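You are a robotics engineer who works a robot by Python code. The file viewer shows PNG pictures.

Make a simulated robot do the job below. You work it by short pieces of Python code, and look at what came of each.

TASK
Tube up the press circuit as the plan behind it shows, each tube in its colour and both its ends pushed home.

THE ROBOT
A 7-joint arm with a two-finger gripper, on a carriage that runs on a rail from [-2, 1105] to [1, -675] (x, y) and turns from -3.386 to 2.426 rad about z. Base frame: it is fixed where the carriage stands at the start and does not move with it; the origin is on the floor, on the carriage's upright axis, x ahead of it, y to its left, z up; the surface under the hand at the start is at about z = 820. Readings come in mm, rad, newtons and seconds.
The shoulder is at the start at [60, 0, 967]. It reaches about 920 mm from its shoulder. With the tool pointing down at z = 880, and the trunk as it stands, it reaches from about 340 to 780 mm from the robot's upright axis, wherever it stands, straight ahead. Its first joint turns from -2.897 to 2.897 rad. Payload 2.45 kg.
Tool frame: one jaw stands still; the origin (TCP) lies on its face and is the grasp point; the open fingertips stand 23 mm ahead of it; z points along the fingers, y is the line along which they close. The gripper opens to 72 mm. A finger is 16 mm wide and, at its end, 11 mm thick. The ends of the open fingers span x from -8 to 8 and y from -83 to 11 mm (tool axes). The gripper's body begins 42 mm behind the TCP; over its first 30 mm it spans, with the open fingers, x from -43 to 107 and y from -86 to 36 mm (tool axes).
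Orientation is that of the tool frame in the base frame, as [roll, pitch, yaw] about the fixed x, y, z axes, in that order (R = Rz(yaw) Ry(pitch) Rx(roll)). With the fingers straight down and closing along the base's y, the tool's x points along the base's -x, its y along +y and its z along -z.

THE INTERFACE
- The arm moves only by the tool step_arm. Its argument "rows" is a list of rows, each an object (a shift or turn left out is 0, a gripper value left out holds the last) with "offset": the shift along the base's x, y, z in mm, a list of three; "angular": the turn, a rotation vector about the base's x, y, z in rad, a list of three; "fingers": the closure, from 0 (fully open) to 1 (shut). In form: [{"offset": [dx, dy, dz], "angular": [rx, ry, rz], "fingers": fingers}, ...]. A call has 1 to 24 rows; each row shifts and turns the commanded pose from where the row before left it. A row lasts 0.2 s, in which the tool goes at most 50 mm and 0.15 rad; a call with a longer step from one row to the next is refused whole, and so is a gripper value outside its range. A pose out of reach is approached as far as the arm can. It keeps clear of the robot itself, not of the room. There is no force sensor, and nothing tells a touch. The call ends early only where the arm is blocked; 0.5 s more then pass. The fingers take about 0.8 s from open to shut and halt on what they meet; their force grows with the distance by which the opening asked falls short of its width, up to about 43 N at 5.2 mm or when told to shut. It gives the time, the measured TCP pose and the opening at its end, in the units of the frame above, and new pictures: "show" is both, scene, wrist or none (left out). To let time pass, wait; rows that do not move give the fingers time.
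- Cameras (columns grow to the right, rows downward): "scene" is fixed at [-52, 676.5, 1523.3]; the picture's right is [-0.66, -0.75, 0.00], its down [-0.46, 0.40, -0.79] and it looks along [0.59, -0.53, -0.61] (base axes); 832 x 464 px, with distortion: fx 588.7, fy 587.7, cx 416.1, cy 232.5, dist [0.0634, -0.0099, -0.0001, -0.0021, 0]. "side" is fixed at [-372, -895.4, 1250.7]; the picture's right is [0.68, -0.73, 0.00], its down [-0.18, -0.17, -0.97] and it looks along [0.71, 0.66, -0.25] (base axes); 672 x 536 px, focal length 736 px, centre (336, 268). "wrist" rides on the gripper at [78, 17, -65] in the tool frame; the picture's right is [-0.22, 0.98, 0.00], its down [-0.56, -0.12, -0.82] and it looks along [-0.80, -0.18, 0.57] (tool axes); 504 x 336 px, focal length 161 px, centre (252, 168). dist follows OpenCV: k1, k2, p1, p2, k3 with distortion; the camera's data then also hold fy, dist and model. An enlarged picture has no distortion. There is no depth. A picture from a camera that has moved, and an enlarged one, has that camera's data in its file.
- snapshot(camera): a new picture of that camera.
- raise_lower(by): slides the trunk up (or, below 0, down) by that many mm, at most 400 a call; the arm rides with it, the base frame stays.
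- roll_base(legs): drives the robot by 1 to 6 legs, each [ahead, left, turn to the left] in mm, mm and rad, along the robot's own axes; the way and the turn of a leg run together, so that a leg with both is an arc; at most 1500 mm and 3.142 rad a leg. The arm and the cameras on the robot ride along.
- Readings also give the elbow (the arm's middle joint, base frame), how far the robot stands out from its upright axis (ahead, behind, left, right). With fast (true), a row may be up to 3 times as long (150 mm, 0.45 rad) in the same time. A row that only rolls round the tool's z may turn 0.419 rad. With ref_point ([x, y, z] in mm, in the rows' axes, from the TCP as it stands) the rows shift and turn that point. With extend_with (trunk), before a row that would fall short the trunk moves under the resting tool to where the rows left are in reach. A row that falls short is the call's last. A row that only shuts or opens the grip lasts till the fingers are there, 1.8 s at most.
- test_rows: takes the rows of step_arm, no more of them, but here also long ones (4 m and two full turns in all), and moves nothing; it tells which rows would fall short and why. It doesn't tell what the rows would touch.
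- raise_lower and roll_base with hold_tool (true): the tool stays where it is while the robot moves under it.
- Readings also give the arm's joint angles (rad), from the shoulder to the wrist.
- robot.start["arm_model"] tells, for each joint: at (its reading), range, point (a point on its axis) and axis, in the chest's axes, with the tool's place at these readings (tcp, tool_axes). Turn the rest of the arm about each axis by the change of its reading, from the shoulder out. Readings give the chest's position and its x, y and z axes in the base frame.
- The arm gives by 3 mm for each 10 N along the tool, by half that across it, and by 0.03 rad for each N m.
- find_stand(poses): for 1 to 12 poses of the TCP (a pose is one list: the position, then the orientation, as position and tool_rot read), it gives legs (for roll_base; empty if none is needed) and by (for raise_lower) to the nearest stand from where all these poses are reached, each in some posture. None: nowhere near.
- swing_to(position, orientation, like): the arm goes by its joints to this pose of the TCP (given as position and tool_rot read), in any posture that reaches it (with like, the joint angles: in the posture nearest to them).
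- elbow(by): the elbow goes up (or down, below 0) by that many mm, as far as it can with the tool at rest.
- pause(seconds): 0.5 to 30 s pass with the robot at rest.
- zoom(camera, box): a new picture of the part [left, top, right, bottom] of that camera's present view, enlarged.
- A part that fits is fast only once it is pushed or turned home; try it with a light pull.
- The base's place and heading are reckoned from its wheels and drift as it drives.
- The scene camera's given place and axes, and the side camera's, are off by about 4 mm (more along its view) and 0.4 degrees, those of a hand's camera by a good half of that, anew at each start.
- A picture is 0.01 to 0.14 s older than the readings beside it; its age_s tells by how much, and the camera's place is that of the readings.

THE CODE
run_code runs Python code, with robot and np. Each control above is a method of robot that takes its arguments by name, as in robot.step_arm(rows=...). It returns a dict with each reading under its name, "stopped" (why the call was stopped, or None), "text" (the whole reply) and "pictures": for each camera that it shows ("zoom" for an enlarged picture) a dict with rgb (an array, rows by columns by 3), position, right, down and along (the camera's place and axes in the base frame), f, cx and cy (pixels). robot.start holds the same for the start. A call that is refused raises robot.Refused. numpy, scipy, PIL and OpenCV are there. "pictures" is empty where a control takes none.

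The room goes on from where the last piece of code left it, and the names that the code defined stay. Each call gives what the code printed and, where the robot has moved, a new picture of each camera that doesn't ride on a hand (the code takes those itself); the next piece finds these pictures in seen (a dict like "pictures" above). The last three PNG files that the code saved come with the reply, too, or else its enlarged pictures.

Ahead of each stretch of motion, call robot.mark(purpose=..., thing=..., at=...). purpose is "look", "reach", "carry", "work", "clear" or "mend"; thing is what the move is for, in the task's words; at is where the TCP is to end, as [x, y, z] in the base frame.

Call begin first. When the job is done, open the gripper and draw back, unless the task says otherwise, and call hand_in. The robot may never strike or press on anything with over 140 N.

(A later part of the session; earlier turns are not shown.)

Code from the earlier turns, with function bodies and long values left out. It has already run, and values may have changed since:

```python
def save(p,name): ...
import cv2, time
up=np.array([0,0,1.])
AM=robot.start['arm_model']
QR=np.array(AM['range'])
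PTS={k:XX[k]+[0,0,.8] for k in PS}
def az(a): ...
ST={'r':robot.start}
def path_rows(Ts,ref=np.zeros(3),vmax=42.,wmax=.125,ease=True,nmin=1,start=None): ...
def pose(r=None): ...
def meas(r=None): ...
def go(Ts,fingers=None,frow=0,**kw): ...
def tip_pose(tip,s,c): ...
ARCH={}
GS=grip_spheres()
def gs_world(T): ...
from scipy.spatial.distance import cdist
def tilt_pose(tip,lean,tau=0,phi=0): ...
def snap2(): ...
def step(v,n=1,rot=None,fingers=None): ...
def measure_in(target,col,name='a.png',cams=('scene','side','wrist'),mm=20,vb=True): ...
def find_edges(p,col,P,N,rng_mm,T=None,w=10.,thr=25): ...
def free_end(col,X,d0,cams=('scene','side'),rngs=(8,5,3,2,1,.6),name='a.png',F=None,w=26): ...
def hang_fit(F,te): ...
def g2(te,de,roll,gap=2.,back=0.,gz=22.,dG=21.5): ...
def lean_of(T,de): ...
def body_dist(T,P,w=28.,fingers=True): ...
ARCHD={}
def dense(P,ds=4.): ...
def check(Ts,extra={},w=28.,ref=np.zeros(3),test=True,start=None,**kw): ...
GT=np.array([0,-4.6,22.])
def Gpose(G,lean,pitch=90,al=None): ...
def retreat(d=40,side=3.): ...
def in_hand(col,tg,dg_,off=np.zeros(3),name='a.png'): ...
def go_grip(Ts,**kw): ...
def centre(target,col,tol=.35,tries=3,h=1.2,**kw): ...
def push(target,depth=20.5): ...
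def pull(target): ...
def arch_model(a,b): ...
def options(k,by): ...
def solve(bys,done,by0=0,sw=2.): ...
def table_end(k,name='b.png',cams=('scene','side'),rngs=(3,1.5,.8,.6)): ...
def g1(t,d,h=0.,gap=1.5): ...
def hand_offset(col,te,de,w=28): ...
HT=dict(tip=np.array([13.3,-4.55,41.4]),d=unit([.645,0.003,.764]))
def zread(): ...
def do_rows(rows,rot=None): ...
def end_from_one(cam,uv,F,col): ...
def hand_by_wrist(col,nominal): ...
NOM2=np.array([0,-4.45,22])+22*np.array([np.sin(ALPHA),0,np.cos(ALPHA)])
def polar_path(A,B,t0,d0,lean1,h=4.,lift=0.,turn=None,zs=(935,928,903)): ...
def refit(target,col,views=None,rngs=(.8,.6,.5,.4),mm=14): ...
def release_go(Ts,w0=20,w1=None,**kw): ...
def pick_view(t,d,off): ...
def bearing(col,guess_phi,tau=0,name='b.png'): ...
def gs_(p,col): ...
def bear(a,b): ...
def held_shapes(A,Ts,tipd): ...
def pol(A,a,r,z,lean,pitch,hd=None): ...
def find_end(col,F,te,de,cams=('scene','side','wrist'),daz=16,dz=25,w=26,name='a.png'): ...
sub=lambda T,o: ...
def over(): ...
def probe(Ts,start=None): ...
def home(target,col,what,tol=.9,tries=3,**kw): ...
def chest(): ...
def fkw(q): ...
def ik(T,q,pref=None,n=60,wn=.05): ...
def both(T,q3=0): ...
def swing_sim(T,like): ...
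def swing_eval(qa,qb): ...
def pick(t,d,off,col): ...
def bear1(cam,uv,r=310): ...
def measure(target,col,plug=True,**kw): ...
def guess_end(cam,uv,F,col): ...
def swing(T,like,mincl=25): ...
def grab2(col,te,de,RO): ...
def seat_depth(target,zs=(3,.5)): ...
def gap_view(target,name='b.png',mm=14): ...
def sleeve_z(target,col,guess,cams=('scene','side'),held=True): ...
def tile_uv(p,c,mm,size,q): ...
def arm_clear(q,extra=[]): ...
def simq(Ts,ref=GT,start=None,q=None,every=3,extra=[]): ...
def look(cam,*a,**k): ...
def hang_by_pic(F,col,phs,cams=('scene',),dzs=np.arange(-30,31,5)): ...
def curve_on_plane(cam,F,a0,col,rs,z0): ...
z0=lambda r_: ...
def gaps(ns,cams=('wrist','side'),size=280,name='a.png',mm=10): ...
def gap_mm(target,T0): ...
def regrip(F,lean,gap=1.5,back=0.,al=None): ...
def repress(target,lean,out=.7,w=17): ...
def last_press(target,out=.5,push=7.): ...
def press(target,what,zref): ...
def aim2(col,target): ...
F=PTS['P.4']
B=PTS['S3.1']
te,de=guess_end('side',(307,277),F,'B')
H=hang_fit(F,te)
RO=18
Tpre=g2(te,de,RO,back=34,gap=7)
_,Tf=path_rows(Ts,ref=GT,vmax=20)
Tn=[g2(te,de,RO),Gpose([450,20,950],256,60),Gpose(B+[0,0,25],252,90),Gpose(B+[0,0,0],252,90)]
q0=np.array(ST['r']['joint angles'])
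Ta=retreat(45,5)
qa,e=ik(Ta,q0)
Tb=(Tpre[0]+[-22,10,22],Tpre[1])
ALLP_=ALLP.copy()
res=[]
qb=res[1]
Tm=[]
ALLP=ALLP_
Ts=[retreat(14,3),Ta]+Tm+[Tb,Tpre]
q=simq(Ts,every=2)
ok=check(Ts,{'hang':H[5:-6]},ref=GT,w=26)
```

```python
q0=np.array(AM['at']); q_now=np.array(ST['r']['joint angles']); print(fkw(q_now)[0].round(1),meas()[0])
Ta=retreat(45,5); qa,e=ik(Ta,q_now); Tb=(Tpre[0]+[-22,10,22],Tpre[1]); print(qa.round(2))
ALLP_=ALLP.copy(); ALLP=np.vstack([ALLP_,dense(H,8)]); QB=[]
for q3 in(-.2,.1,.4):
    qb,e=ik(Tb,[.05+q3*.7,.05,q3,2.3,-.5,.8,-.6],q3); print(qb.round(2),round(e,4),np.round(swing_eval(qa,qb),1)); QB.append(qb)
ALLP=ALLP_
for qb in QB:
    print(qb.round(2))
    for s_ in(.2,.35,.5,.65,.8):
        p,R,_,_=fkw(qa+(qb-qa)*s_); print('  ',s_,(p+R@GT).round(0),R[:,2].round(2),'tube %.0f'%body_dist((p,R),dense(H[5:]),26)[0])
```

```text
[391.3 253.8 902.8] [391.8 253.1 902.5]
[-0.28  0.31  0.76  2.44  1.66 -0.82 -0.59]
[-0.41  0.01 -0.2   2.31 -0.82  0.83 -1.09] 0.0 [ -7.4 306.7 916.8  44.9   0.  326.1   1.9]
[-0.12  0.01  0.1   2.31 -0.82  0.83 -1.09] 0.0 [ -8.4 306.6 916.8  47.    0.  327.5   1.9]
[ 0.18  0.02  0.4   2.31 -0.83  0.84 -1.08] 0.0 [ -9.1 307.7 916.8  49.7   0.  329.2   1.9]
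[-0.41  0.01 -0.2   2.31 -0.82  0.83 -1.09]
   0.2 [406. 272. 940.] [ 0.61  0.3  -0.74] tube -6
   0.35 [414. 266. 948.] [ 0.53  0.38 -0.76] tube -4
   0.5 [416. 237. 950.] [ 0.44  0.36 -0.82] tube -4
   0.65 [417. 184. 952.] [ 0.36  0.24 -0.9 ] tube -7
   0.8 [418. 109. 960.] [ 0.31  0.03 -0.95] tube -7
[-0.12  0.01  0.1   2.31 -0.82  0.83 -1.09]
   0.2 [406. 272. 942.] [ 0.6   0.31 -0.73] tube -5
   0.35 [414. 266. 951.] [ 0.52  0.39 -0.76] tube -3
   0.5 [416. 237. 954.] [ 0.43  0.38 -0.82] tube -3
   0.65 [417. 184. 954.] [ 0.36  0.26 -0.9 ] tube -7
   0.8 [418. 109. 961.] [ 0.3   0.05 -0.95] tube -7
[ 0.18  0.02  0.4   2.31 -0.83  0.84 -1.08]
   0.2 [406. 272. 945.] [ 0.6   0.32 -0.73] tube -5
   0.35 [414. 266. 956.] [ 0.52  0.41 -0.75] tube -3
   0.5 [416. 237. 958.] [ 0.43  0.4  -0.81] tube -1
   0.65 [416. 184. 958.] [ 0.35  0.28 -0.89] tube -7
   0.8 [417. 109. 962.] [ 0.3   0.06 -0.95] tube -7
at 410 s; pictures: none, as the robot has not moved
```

```python
rng=np.random.default_rng(0); OB=np.vstack([ALLP,dense(H[5:],8)]); found=[]; t_0=time.time()
while time.time()-t_0<45:
    v1=([rng.uniform(335,375),rng.uniform(170,235),rng.uniform(945,1010)],rng.uniform(195,245),rng.uniform(70,100))
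    v2=([rng.uniform(360,400),rng.uniform(20,110),rng.uniform(960,1010)],rng.uniform(225,262),rng.uniform(45,85))
    Ts=[retreat(14,3),retreat(45,5),Gpose(*v1),Gpose(*v2),Tpre]; rows,Tk=path_rows(Ts,ref=GT)
    cl=min((cdist(gs_world(T),OB)-GS[:,3:]).min() for T in Tk[3:-1])
    if cl<14: continue
    q=q_now.copy(); mg=9; dq=0
    for T in Tk[1:]:
        qn,e=ik(T,q,n=5); dq=max(dq,np.abs(qn-q).max()); q=qn; mg=min(mg,(QR[:,1]-q).min(),(q-QR[:,0]).min())
        if mg<.04: break
    if mg>=.04 and q[5]>0: found.append((len(rows)+dq*5-min(cl,25)*.1,len(rows),round(cl),round(mg,2),round(dq,2),np.round(v1[0]),round(v1[1]),round(v1[2]),np.round(v2[0]),round(v2[1]),round(v2[2]),q.round(2)))
found.sort(key=lambda x:x[0]); print(len(found)); [print(f[1:]) for f in found[:8]];
```

```text
73
(18, 28, np.float64(0.05), np.float64(0.23), array([372., 176., 956.]), 228, 81, array([362.,  73., 993.]), 231, 76, array([ 0.27,  0.11,  0.47,  2.3 , -0.92,  0.79, -0.99]))
(18, 26, np.float64(0.06), np.float64(0.24), array([372., 179., 982.]), 226, 86, array([367.,  34., 979.]), 232, 71, array([ 0.48,  0.12,  0.7 ,  2.3 , -0.97,  0.81, -0.95]))
(18, 28, np.float64(0.04), np.float64(0.25), array([354., 190., 992.]), 231, 86, array([ 395.,   44., 1003.]), 259, 48, array([ 0.4 ,  0.12,  0.61,  2.3 , -0.95,  0.8 , -0.97]))
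(18, 26, np.float64(0.09), np.float64(0.26), array([368., 206., 995.]), 237, 88, array([361.,  76., 981.]), 254, 65, array([ 0.29,  0.11,  0.5 ,  2.3 , -0.93,  0.79, -0.98]))
(18, 26, np.float64(0.04), np.float64(0.28), array([363., 230., 950.]), 224, 86, array([394.,  63., 992.]), 236, 70, array([ 0.45,  0.12,  0.67,  2.3 , -0.97,  0.81, -0.96]))
(17, 18, np.float64(0.08), np.float64(0.35), array([372., 221., 973.]), 224, 87, array([387.,  96., 994.]), 253, 52, array([ 0.14,  0.1 ,  0.33,  2.3 , -0.9 ,  0.77, -1.  ]))
(18, 25, np.float64(0.05), np.float64(0.29), array([ 365.,  201., 1010.]), 215, 93, array([360.,  82., 981.]), 244, 72, array([ 0.29,  0.11,  0.49,  2.3 , -0.93,  0.79, -0.98]))
(18, 27, np.float64(0.04), np.float64(0.3), array([359., 225., 956.]), 227, 86, array([390.,  42., 977.]), 242, 63, array([ 0.7 ,  0.16,  0.95,  2.3 , -1.04,  0.86, -0.91]))
at 410 s; pictures: none, as the robot has not moved
```

```python
Ts=[retreat(14,3),retreat(45,5),Gpose([368,206,992],237,88),Gpose([365,76,983],254,65),Tpre]
q=simq(Ts,every=3); simq(Tn,start=Tpre,q=q,every=4)
if check(Ts,{'hang':H[5:-6]},ref=GT,w=26) and probe(Ts+Tn):
    robot.mark(purpose='reach',thing='free end of the last blue tube',at=g2(te,de,RO)[0].round(0).tolist())
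    r=release_go(Ts,18,26,ref=GT); te,de=find_end('B',F,te,de,cams=('side','wrist'),daz=12,dz=15,name='b.png')
```

```text
0 [-0.26  0.45  0.72  2.42  1.5  -0.88 -0.48] 0.000 D 338 arm axis to tubes 147
3 [-0.1   0.17  0.82  2.48  1.51 -0.52 -0.87] 0.000 D 321 arm axis to tubes 206
6 [-0.1  -0.02  0.53  2.48  1.53  0.08 -1.64] 0.000 D 317 arm axis to tubes 238
9 [ 0.02 -0.05  0.4   2.43  0.74  0.53 -1.57] 0.000 D 335 arm axis to tubes 248
12 [ 0.15 -0.05  0.29  2.37  0.13  0.83 -1.63] 0.000 D 354 arm axis to tubes 254
15 [ 0.18  0.    0.32  2.34 -0.4   0.76 -1.34] 0.000 D 364 arm axis to tubes 240
18 [ 0.13  0.1   0.32  2.3  -0.9   0.77 -1.01] 0.000 D 377 arm axis to tubes 205
0 [ 0.13  0.1   0.32  2.3  -0.9   0.77 -1.01] 0.000 D 377 arm axis to tubes 205
4 [ 0.32  0.2   0.43  2.2  -0.38  0.76 -1.37] 0.000 D 406 arm axis to tubes 198
8 [ 0.55  0.31  0.66  2.23  0.31  0.63 -1.78] 0.000 D 396 arm axis to tubes 187
11 [ 0.75  0.64  0.96  2.34  0.76  0.23 -2.08] 0.000 D 363 arm axis to tubes 160
18 rows; plan 296; lowest 883; b3 18(fix@1%), hang 15(motor@0%)
every row is in reach
every row is in reach
t 419.2 pos [427.6 -15.3 989.8] w 26.0 q [-2.25, -0.23, -1.94, 2.3, -1.15, 0.95, -0.84] err [ 0.1  1.3 -0.7] [0.001 0.001 0.001] 
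coarse [443. -51. 923.] score 9.8
free end [440.2 -56.4 926.3] [ 0.096 -0.864 -0.494] pitch 30 heading -84 az -84.3 r 309 {'n': [42, 57], 'rms': 0.27, 'sd': [0.04, 0.04, 0.06, 0.0, 0.0]}
at 419 s; pictures: scene, side, b.png
```

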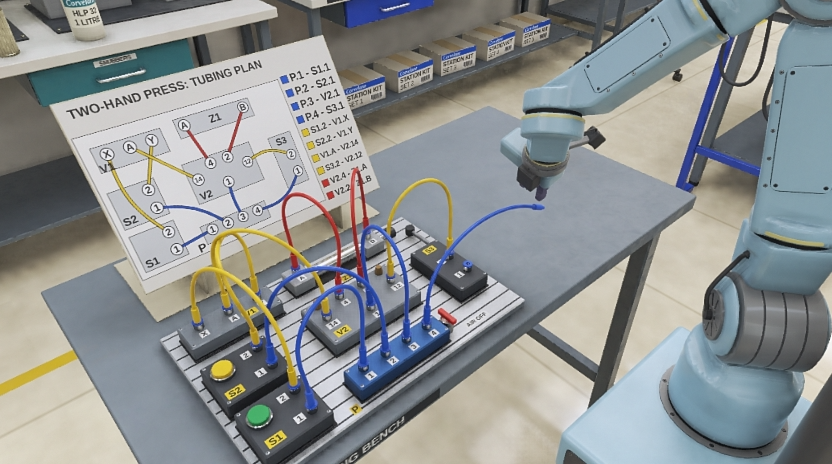

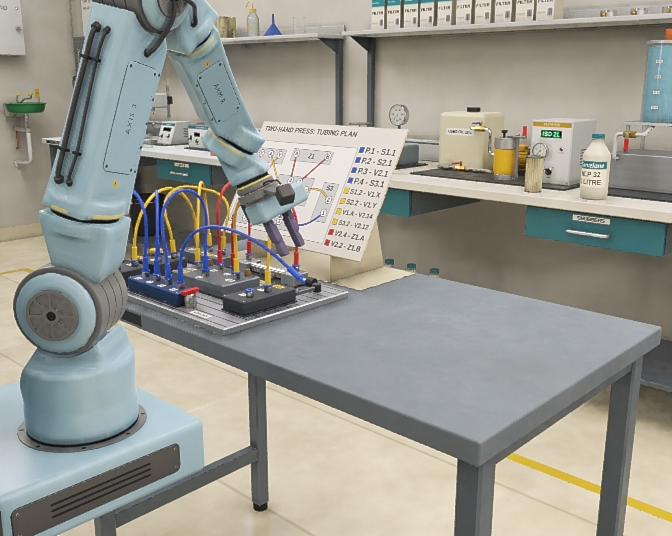

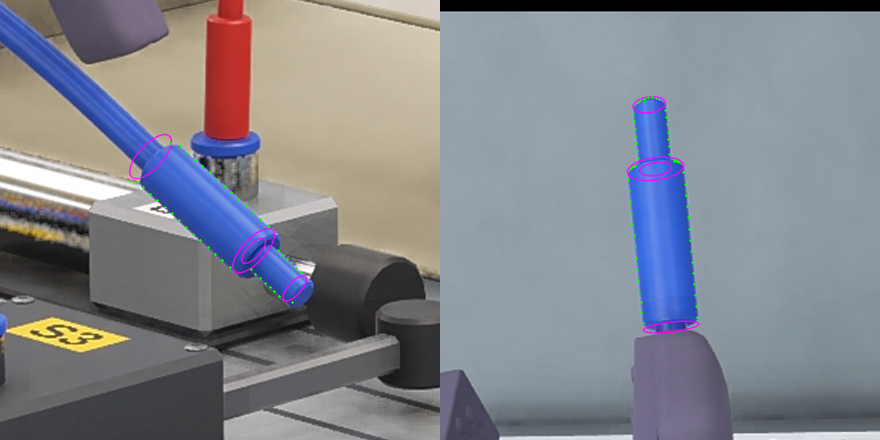

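```python
te,de=free_end('B',te+de*2,de,F=F,cams=('scene','side'),rngs=(3,2,1,.6),name='b.png'); H=hang_fit(F,te); off=aim2('B','S3.1')
tc=te-off; Tg=[g2(tc,de,RO,gap=6,back=28,dG=21.5,gz=21),g2(tc,de,RO,gap=4.5,back=16,dG=21.5,gz=21),g2(tc,de,RO,gap=1.8,dG=21.5,gz=21)]
_,Tf=path_rows(Tg,ref=GT,vmax=6); print([round(body_dist(T,dense(H[5:]-off),26)[0]) for T in Tf])
q=simq(Tg+Tn[1:],every=2); probe(Tg+Tn[1:]+[Gpose(B+[0,0,-2],252,90)])
```

```text
free end [442.1 -56.6 924.5] [ 0.095 -0.864 -0.494] pitch 30 heading -84 az -83.9 r 309 {'n': [55, 63], 'rms': 0.33, 'sd': [0.06, 0.08, 0.04, 0.0, 0.0]}
locate: shift [0. 0. 0.] turn [0. 0. 0.] sd [3. 3. 3.] |  | out []
hand offset [ 1.63 -0.39 -0.89] [57] 0.24
by collars [ 1.62  1.67 -1.39] used [ 1.95 -0.21 -1.69]
[14, 15, 17, 19, 20, 19, 15, 10, 7, 5, 4, 4]
0 [-2.24 -0.23 -1.94  2.3  -1.15  0.95 -0.84] 0.000 D 377 arm axis to tubes 205
2 [-2.28 -0.33 -2.01  2.33 -1.23  0.91 -0.71] 0.000 D 366 arm axis to tubes 192
4 [-2.18 -0.41 -1.9   2.24 -0.99  0.93 -0.88] 0.000 D 395 arm axis to tubes 200
6 [-2.11 -0.52 -1.8   2.18 -0.82  0.95 -0.95] 0.000 D 413 arm axis to tubes 207
8 [-2.11 -0.63 -1.74  2.2  -0.72  0.78 -0.86] 0.000 D 406 arm axis to tubes 198
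10 [-2.19 -0.74 -1.8   2.28 -0.68  0.44 -0.69] 0.000 D 382 arm axis to tubes 169
12 [-2.25 -0.82 -1.94  2.34 -0.7   0.2  -0.63] 0.000 D 363 arm axis to tubes 160
every row is in reach
at 419 s; pictures: scene, side, b.png, a.png
```

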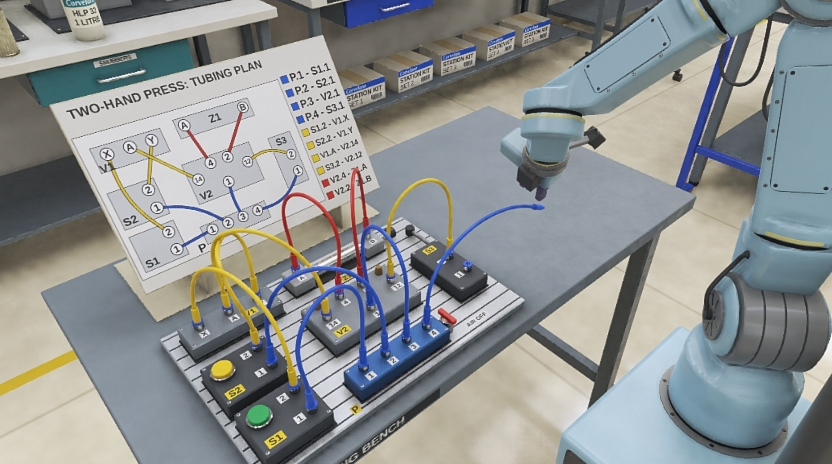

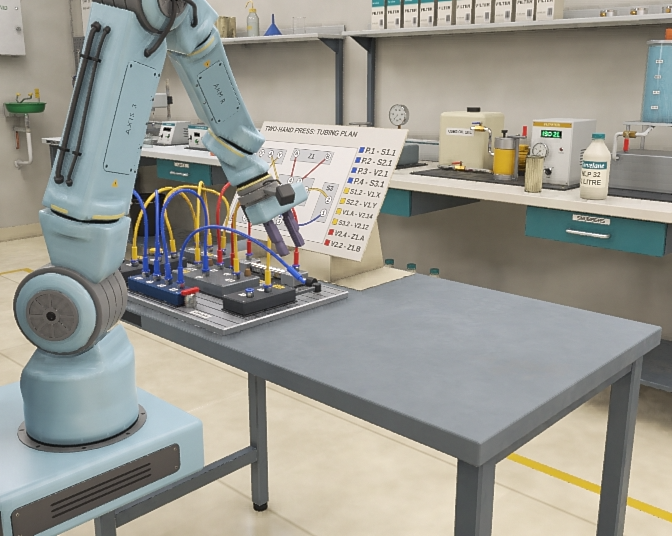

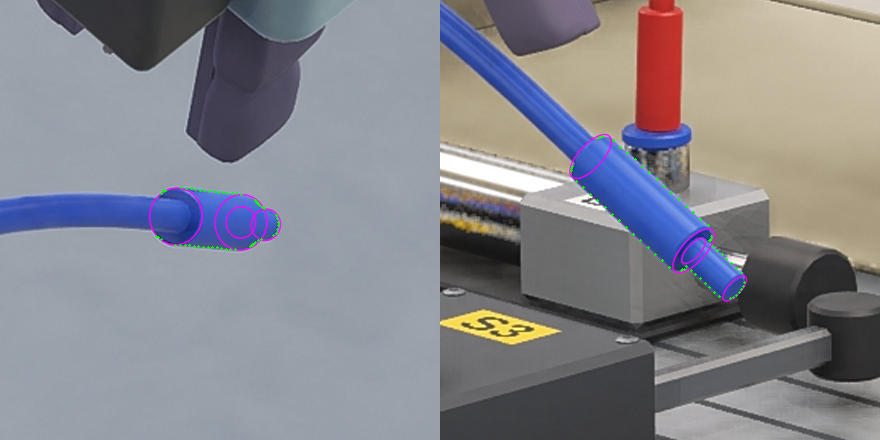

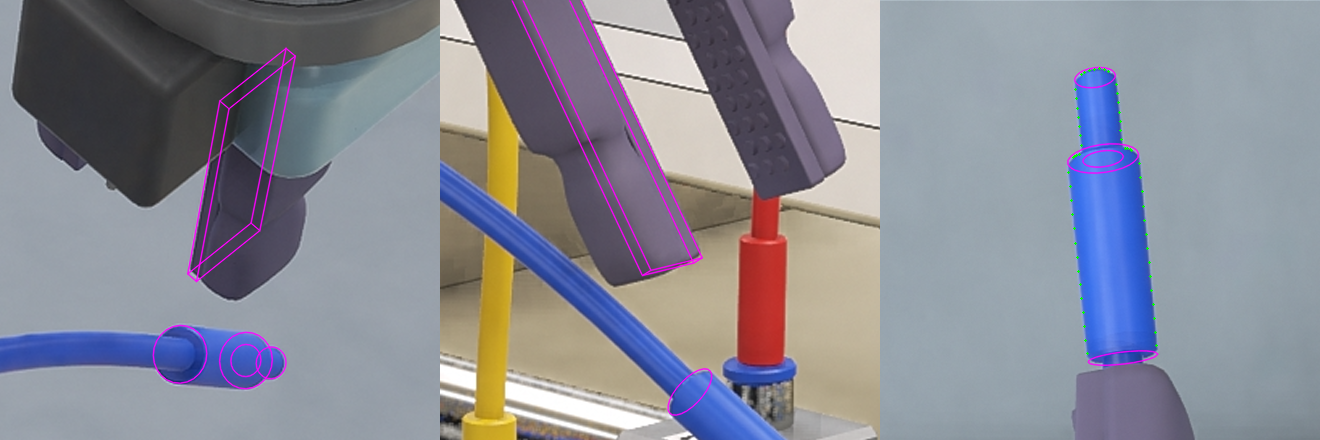

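```python
go_grip(Tg,vmax=24,ref=GT); t2,d2,ok=hand_by_wrist('B',NOM2); A=F; F=B
Ts=polar_path(A,F,t2,d2,252,h=7.5)
for (P,c),T in zip(held_shapes(A,Ts,(HT['tip'],HT['d'])),Ts): print(round(c,2),{k:cdist(dense(P),dense(v)).min().round(0) for k,v in ARCHD.items() if k in('y4','b3')},'top %.0f'%P[:,2].max())
simq(Ts,ref=HT['tip'])
if ok and check(Ts,w=9,ref=HT['tip']) and probe(Ts+[tilt_pose(F-[0,0,21],252)]):
    robot.mark(purpose='carry',thing='last blue tube, second end, to S3.1',at=Ts[-1][0].round(0).tolist())
    go(Ts,ref=HT['tip']); t2,d2=measure('S3.1','B',rngs=(1.8,1.2,.8,.6))
```

```text
t 421.1 pos [425.1 -30.2 953.6] w 8.3 q [-2.33, -0.32, -2.03, 2.36, -1.32, 0.94, -0.63] err [-1.4  0.1 -0.5] [ 0.002  0.003 -0.003] 
in hand [13.55 -3.94 38.46] [0.643 0.002 0.766] [43] 0.26
0.0 {'b3': np.float64(40.0), 'y4': np.float64(78.0)} top 1021
0.0 {'b3': np.float64(40.0), 'y4': np.float64(65.0)} top 1044
0.0 {'b3': np.float64(40.0), 'y4': np.float64(43.0)} top 1046
0.0 {'b3': np.float64(40.0), 'y4': np.float64(44.0)} top 1038
0 [-2.33 -0.32 -2.04  2.35 -1.32  0.94 -0.63] 0.000 D 360 arm axis to tubes 188
3 [-2.08 -0.36 -1.83  2.29 -1.01  0.77 -0.82] 0.000 D 377 arm axis to tubes 215
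6 [-1.98 -0.56 -1.69  2.26 -0.83  0.69 -0.87] 0.000 D 389 arm axis to tubes 226
9 [-2.06 -0.75 -1.69  2.28 -0.71  0.5  -0.75] 0.000 D 383 arm axis to tubes 199
11 [-2.18 -0.81 -1.82  2.32 -0.7   0.3  -0.64] 0.000 D 369 arm axis to tubes 169
11 rows; plan 241; lowest 899; y4 21(mov@93%)
every row is in reach
every row is in reach
t 423.7 pos [452.   97.  920.7] w 8.3 q [-2.18, -0.81, -1.82, 2.33, -0.7, 0.29, -0.63] err [-1.6  0.6 -0.4] [0.008 0.002 0.001] 
locate: shift [-0.98 -0.07 -1.32] turn [ 0.0045  0.0027 -0.0014] sd [0.09 0.1  0.07] | S3.1:0.2 S3.2:0.3 P.4:0.4 V2.1:0.8 Z1.B:0.3 | out ['V2.12', 'P.3', 'V2.2']
tip - S3.1: [-0.53  1.27  6.04] dir [-0.009  0.012 -1.   ] {'n': [42, 33, 34], 'rms': 0.28, 'sd': [0.03, 0.04, 0.03, 0.0, 0.0]} 
  in hand [12.69 -4.08 39.43] [0.639 0.01  0.769] change [ 0.53  1.18 -0.18]
at 424 s; pictures: scene, side, c.png, a.png
```

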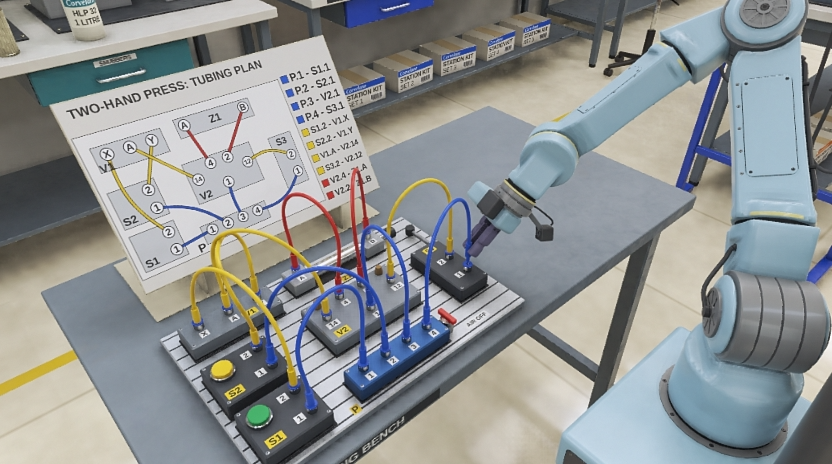

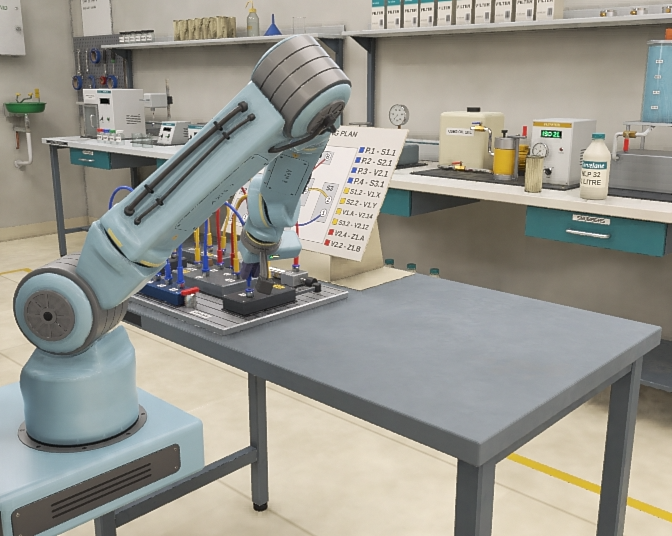

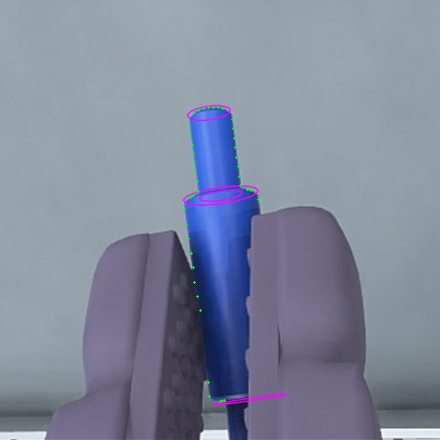

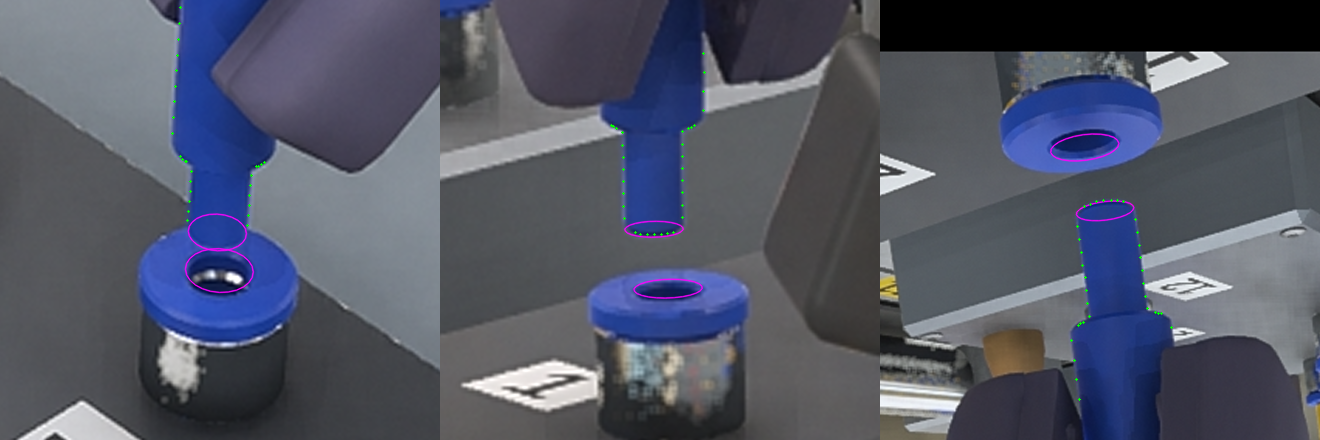

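```python
ok=home('S3.1','B','the blue tube end',plug=False); print(ok); ST.pop('est',None)
```

```text
t 424.2 pos [452.3  94.8 916.3] w 8.3 q [-2.18, -0.81, -1.84, 2.33, -0.71, 0.28, -0.63] err [-1.7 -0.7 -0. ] [ 0.005 -0.    -0.001] 
locate: shift [-0.36 -0.41 -0.85] turn [ 0.0023  0.0017 -0.0012] sd [0.15 0.14 0.09] | S3.1:0.2 S3.2:0.2 P.4:0.1 V2.1:0.1 | out ['P.3', 'V2.2', 'Z1.B', 'P.2']
tip - S3.1: [ 0.49 -0.01  1.74] dir [-0.008  0.009 -1.   ]
base -0.00
t 424.9 pos [451.3  94.3 911. ] w 8.3 q [-2.19, -0.82, -1.86, 2.34, -0.71, 0.26, -0.63] err [-2.4 -1.2  0.9] [ 0.008 -0.003 -0.   ] 
seated: by readings 3.4, by picture 3.2 (n 33, side -0.10)
t 426.0 pos [451.5  94.5 902.2] w 8.3 q [-2.21, -0.82, -1.89, 2.34, -0.72, 0.22, -0.62] err [-2.6 -2.2  6.3] [ 0.011 -0.01   0.002] 
depth by readings 12.1, push lag 6.6
t 426.9 pos [451.8  94.8 902.5] w 8.3 q [-2.22, -0.82, -1.89, 2.34, -0.72, 0.23, -0.62] err [-1.9 -0.7 -2.3] [-0.     0.002  0.   ] 
under the pull: rose -0.1, lag 2.4 HOLDS
True
at 427 s; pictures: scene, side, a.png, b.png
```

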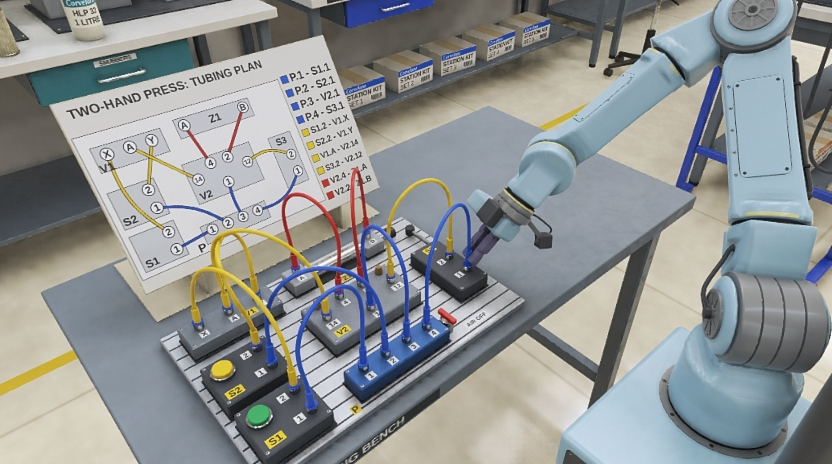

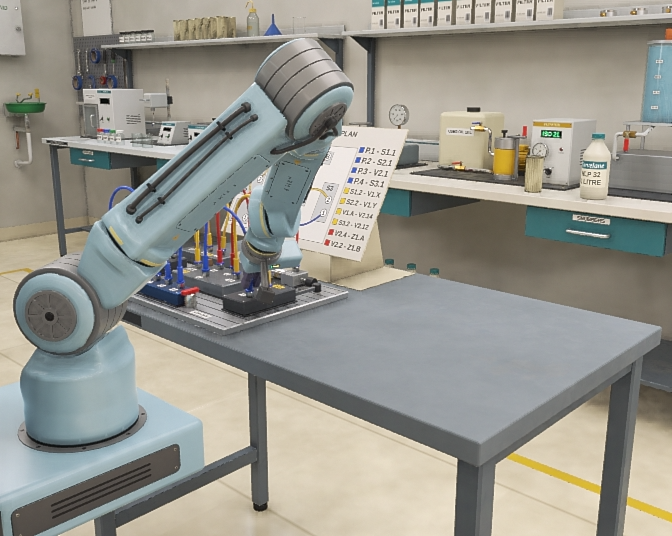

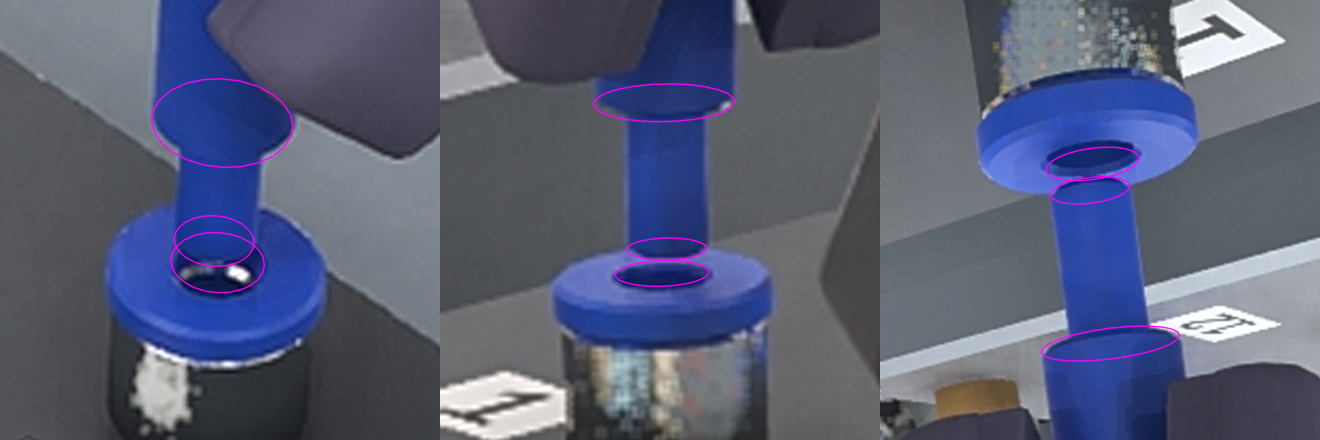

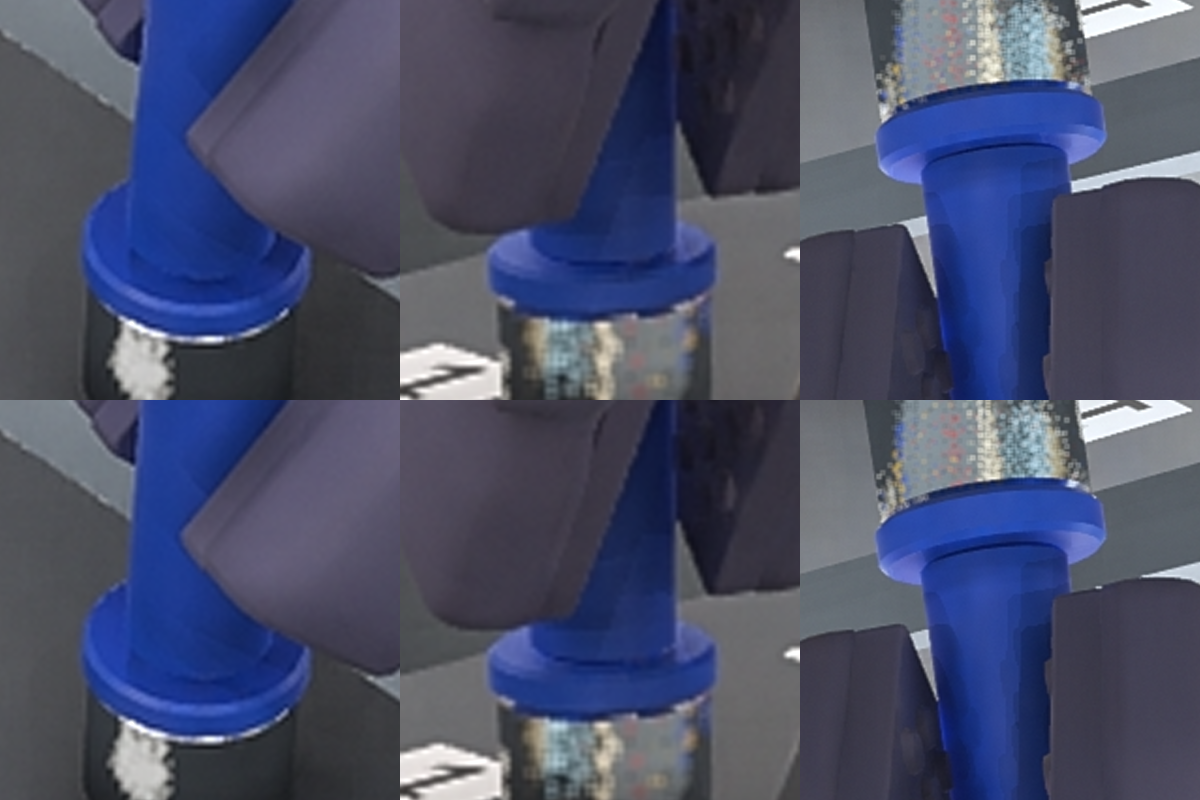

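```python
ARCHD['b4']=ARCH['b4']
ALLP=np.vstack([dense(v,8) for v in ARCHD.values()])
print(pose()[0], meas()[0], ST['r']['text'][:900])
Ts=[retreat(14,3),retreat(45,5),Gpose([450,-60,1020],245,70)]
print([np.round(T[0],0) for T in Ts])
check(Ts,ref=GT,w=18)
```

```text
[453.67748433  95.52298343 904.79990747] [451.8  94.8 902.5] time_s: 426.9
position: [451.8, 94.8, 902.5]
tool_rot: [-3.141, 0.697, -1.886]
width: 8.3
joint angles: [-2.215, -0.815, -1.888, 2.34, -0.719, 0.234, -0.616]
elbow: [273.1, -231.8, 1237.0]
joints allow a turn about the tool's z of: [5.411, -2.793]
trunk travel left (down, up): [-450.0, 140.0]
robot x, y, heading: [2.7, -11.6, -0.008]
stands out: [523.0, 228.0, 1328.0, 874.0]
chest position: [-0.6, -12.1, 968.0]
chest axes: [[1.0, -0.004, -0.0002], [0.004, 1.0, 0.0], [0.0002, 0.0, 1.0]]
[array([448.,  88., 916.]), array([440.,  70., 939.]), array([ 443.,  -65., 1041.])]
7 rows; plan 239; lowest 883; y4 14(mov@0%), b4 1(fix@0%)
every row is in reach
at 427 s; pictures: scene, side
```

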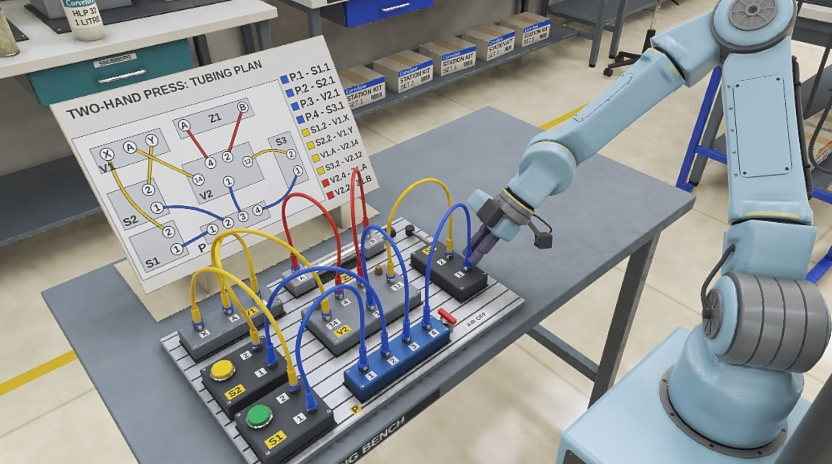

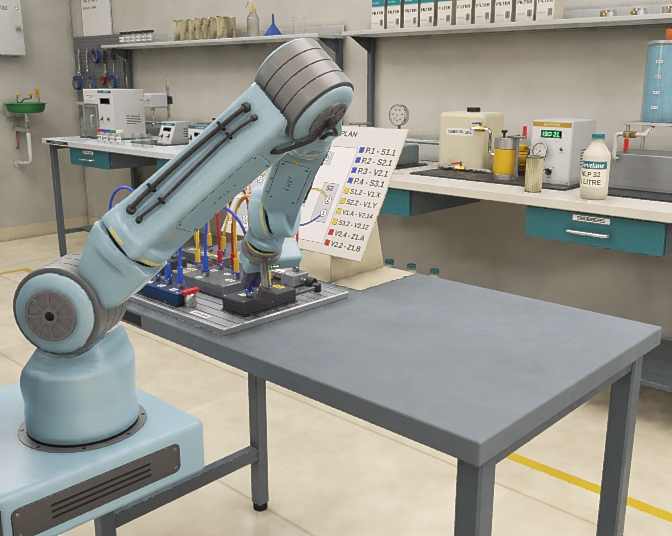

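```python
robot.mark(purpose='clear',thing='blue tube P.4-S3.1',at=np.round(Ts[-1][0],0).tolist())
r=release_go(Ts,18,40,ref=GT)
print(r['text'][:700])
gaps(['S3.1','P.4','S3.2','V2.12','P.3'],cams=('side','scene'),name='a.png')
```

```text
t 429.4 pos [ 439.2  -64.2 1041.2] w 39.8 q [-1.69, -0.66, -1.48, 2.07, -0.76, 1.13, -1.06] err [-3.5  0.7  0.5] [ 0.     0.    -0.001] 
time_s: 429.4
position: [439.2, -64.2, 1041.2]
tool_rot: [-3.142, 0.349, -2.008]
width: 39.8
joint angles: [-1.686, -0.656, -1.477, 2.072, -0.756, 1.129, -1.056]
elbow: [123.1, -251.9, 1293.9]
joints allow a turn about the tool's z of: [4.887, -2.269]
trunk travel left (down, up): [-450.0, 140.0]
robot x, y, heading: [2.7, -11.6, -0.008]
stands out: [514.0, 228.0, 1328.0, 874.0]
chest position: [-0.8, -12.1, 968.2]
chest axes: [[1.0, -0.004, 0.0001], [0.004, 1.0, 0.0], [-0.0001, 0.0, 1.0]]
at 429 s; pictures: scene, side, a.png
```

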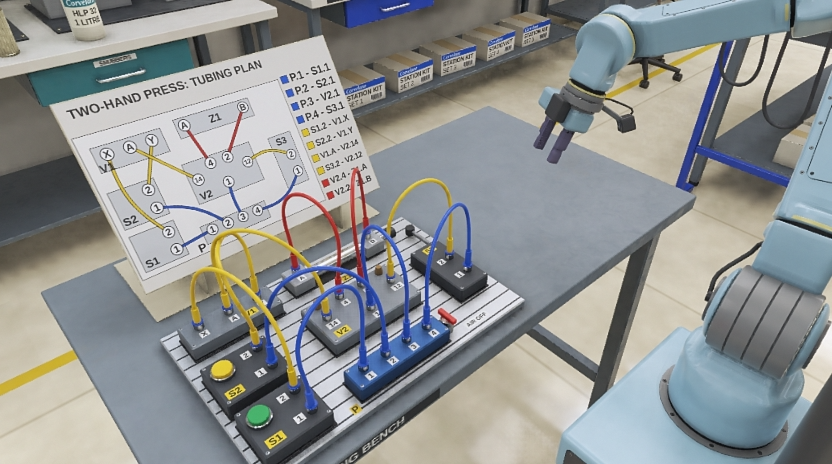

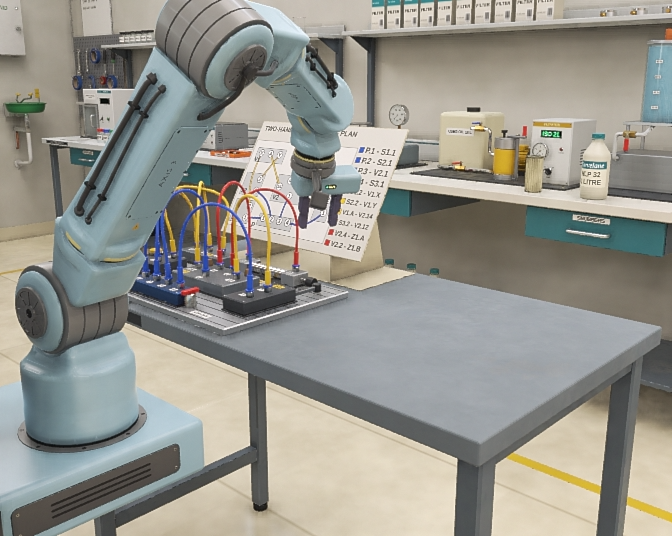

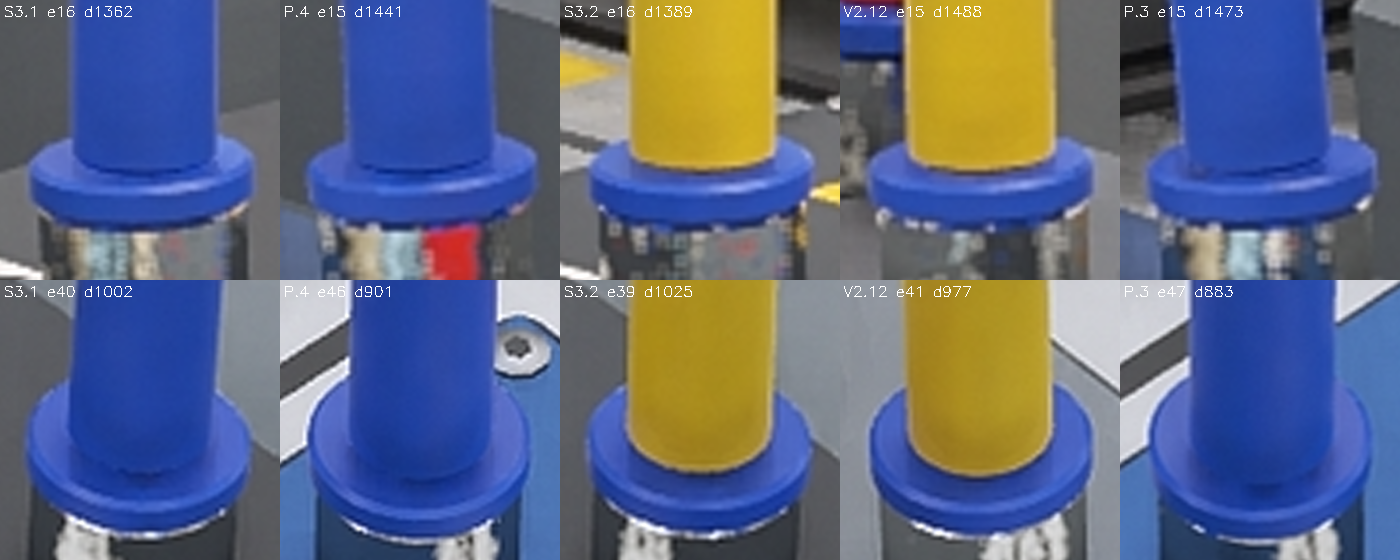

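```python
gaps(['S1.1','S1.2','S2.1','S2.2','P.1'],cams=('side','scene'),name='a.png')
gaps(['P.2','V2.1','V2.14','V2.4','V2.2'],cams=('side','scene'),name='b.png')
gaps(['V1.X','V1.A','V1.Y','Z1.A','Z1.B'],cams=('side','scene'),name='c.png');
```

```text
at 429 s; pictures: a.png, b.png, c.png
```

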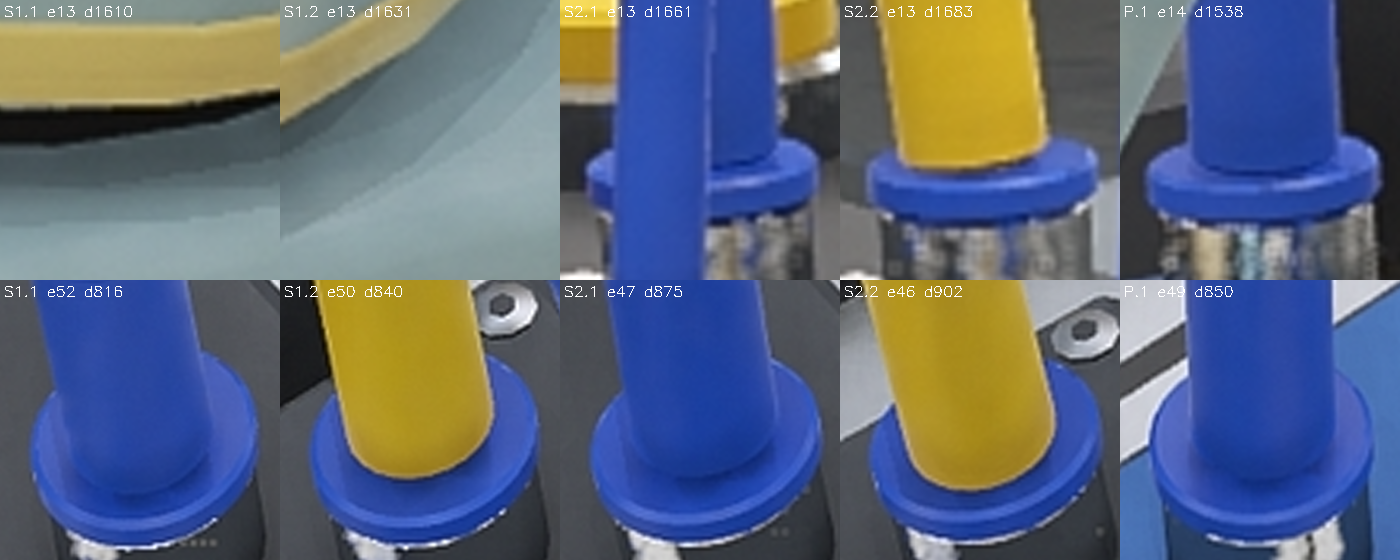

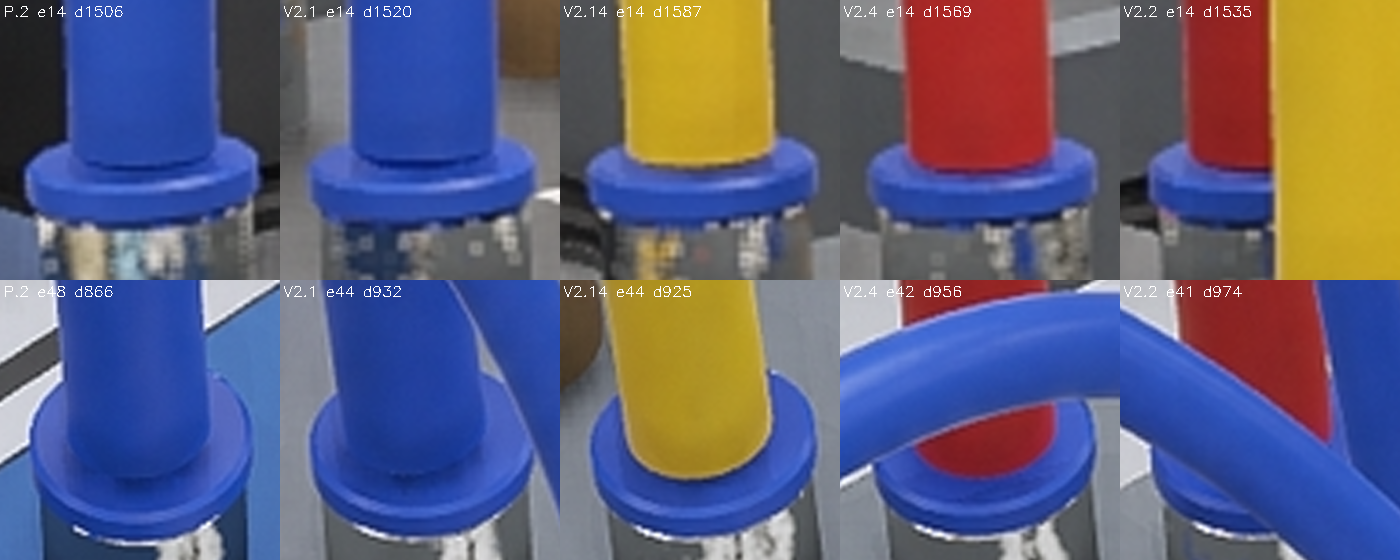

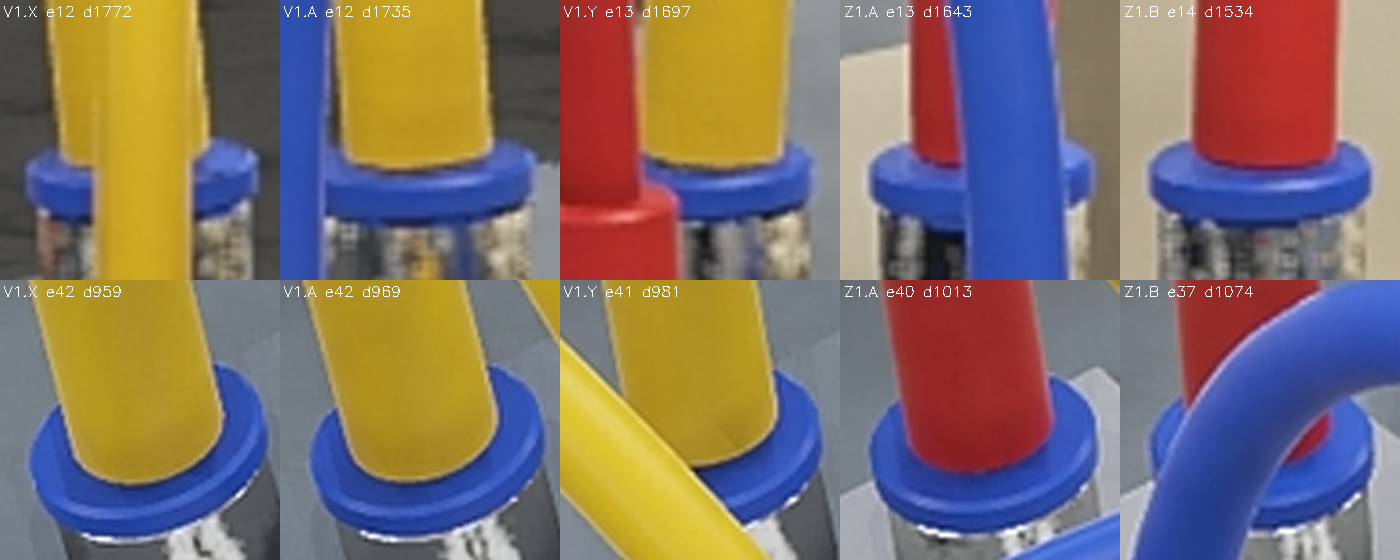

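```python
import os,types
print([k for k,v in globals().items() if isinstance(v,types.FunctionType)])
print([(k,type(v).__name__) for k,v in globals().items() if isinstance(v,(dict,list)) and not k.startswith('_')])
print(os.getcwd(), sorted(os.listdir('.'))[:100])
```

```text
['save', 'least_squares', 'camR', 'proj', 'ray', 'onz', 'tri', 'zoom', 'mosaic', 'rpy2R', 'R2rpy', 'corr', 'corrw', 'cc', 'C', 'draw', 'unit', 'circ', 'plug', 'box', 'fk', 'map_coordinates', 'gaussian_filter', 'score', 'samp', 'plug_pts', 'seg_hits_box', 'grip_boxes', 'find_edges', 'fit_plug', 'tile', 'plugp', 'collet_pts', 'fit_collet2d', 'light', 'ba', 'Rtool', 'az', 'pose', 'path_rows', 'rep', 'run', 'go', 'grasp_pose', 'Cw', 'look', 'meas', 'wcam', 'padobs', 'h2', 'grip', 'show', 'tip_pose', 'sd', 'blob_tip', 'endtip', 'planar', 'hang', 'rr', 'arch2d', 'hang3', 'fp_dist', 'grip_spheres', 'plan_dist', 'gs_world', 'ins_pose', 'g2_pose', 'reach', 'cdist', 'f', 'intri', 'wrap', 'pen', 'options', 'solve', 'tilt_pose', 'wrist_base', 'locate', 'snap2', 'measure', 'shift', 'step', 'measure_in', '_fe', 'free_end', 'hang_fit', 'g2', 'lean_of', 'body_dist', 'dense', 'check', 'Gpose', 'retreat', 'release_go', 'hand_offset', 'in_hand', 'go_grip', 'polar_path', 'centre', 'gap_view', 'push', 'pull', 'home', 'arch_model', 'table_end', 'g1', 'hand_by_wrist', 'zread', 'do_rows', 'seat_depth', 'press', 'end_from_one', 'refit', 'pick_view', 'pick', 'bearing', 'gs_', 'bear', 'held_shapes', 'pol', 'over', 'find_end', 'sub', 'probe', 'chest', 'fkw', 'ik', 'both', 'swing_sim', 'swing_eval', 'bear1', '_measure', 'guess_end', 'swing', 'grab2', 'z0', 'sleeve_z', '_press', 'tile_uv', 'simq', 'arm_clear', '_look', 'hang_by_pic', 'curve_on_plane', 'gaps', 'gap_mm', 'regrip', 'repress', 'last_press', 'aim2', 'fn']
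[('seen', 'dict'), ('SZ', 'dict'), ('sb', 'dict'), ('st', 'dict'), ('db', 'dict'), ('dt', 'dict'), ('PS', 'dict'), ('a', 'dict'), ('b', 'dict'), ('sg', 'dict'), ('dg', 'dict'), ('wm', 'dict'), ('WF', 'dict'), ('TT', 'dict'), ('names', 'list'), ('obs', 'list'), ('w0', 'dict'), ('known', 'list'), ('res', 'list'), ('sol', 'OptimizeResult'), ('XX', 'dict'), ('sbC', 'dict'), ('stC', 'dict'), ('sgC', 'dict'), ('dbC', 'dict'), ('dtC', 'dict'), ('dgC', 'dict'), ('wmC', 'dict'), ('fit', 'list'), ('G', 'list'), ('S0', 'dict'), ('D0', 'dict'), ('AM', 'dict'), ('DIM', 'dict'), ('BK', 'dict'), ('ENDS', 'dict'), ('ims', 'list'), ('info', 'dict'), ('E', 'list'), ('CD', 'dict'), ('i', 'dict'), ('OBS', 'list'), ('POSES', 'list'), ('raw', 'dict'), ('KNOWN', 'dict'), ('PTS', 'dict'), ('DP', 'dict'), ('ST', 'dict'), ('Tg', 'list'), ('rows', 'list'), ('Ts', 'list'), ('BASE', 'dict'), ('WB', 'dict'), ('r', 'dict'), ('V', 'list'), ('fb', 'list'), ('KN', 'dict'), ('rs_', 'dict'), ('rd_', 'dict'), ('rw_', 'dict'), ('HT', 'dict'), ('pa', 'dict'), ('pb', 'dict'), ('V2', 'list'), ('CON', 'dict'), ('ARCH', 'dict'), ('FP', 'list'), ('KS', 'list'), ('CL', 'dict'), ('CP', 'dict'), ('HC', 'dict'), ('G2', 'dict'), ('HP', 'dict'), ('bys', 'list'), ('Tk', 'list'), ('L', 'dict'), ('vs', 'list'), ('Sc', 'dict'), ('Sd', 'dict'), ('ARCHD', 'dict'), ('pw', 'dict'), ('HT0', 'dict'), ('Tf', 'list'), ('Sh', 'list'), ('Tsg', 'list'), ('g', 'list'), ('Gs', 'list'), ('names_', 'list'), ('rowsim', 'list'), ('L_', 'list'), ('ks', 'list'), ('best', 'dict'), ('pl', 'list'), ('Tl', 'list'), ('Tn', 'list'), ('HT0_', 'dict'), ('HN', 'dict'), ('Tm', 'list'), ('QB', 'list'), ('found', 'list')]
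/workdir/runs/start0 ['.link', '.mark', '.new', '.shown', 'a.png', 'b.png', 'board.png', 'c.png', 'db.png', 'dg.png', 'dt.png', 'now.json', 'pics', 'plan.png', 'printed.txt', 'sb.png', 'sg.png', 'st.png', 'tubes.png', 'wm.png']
at 429 s; pictures: none, as the robot has not moved
```

```python
p1=robot.zoom(camera='scene',box=[150,150,530,464])['pictures']['zoom']; save(p1['rgb'],'a.png')
p2=robot.zoom(camera='scene',box=[50,30,390,300])['pictures']['zoom']; save(p2['rgb'],'b.png')
```

```text
at 429 s; pictures: a.png, b.png
```

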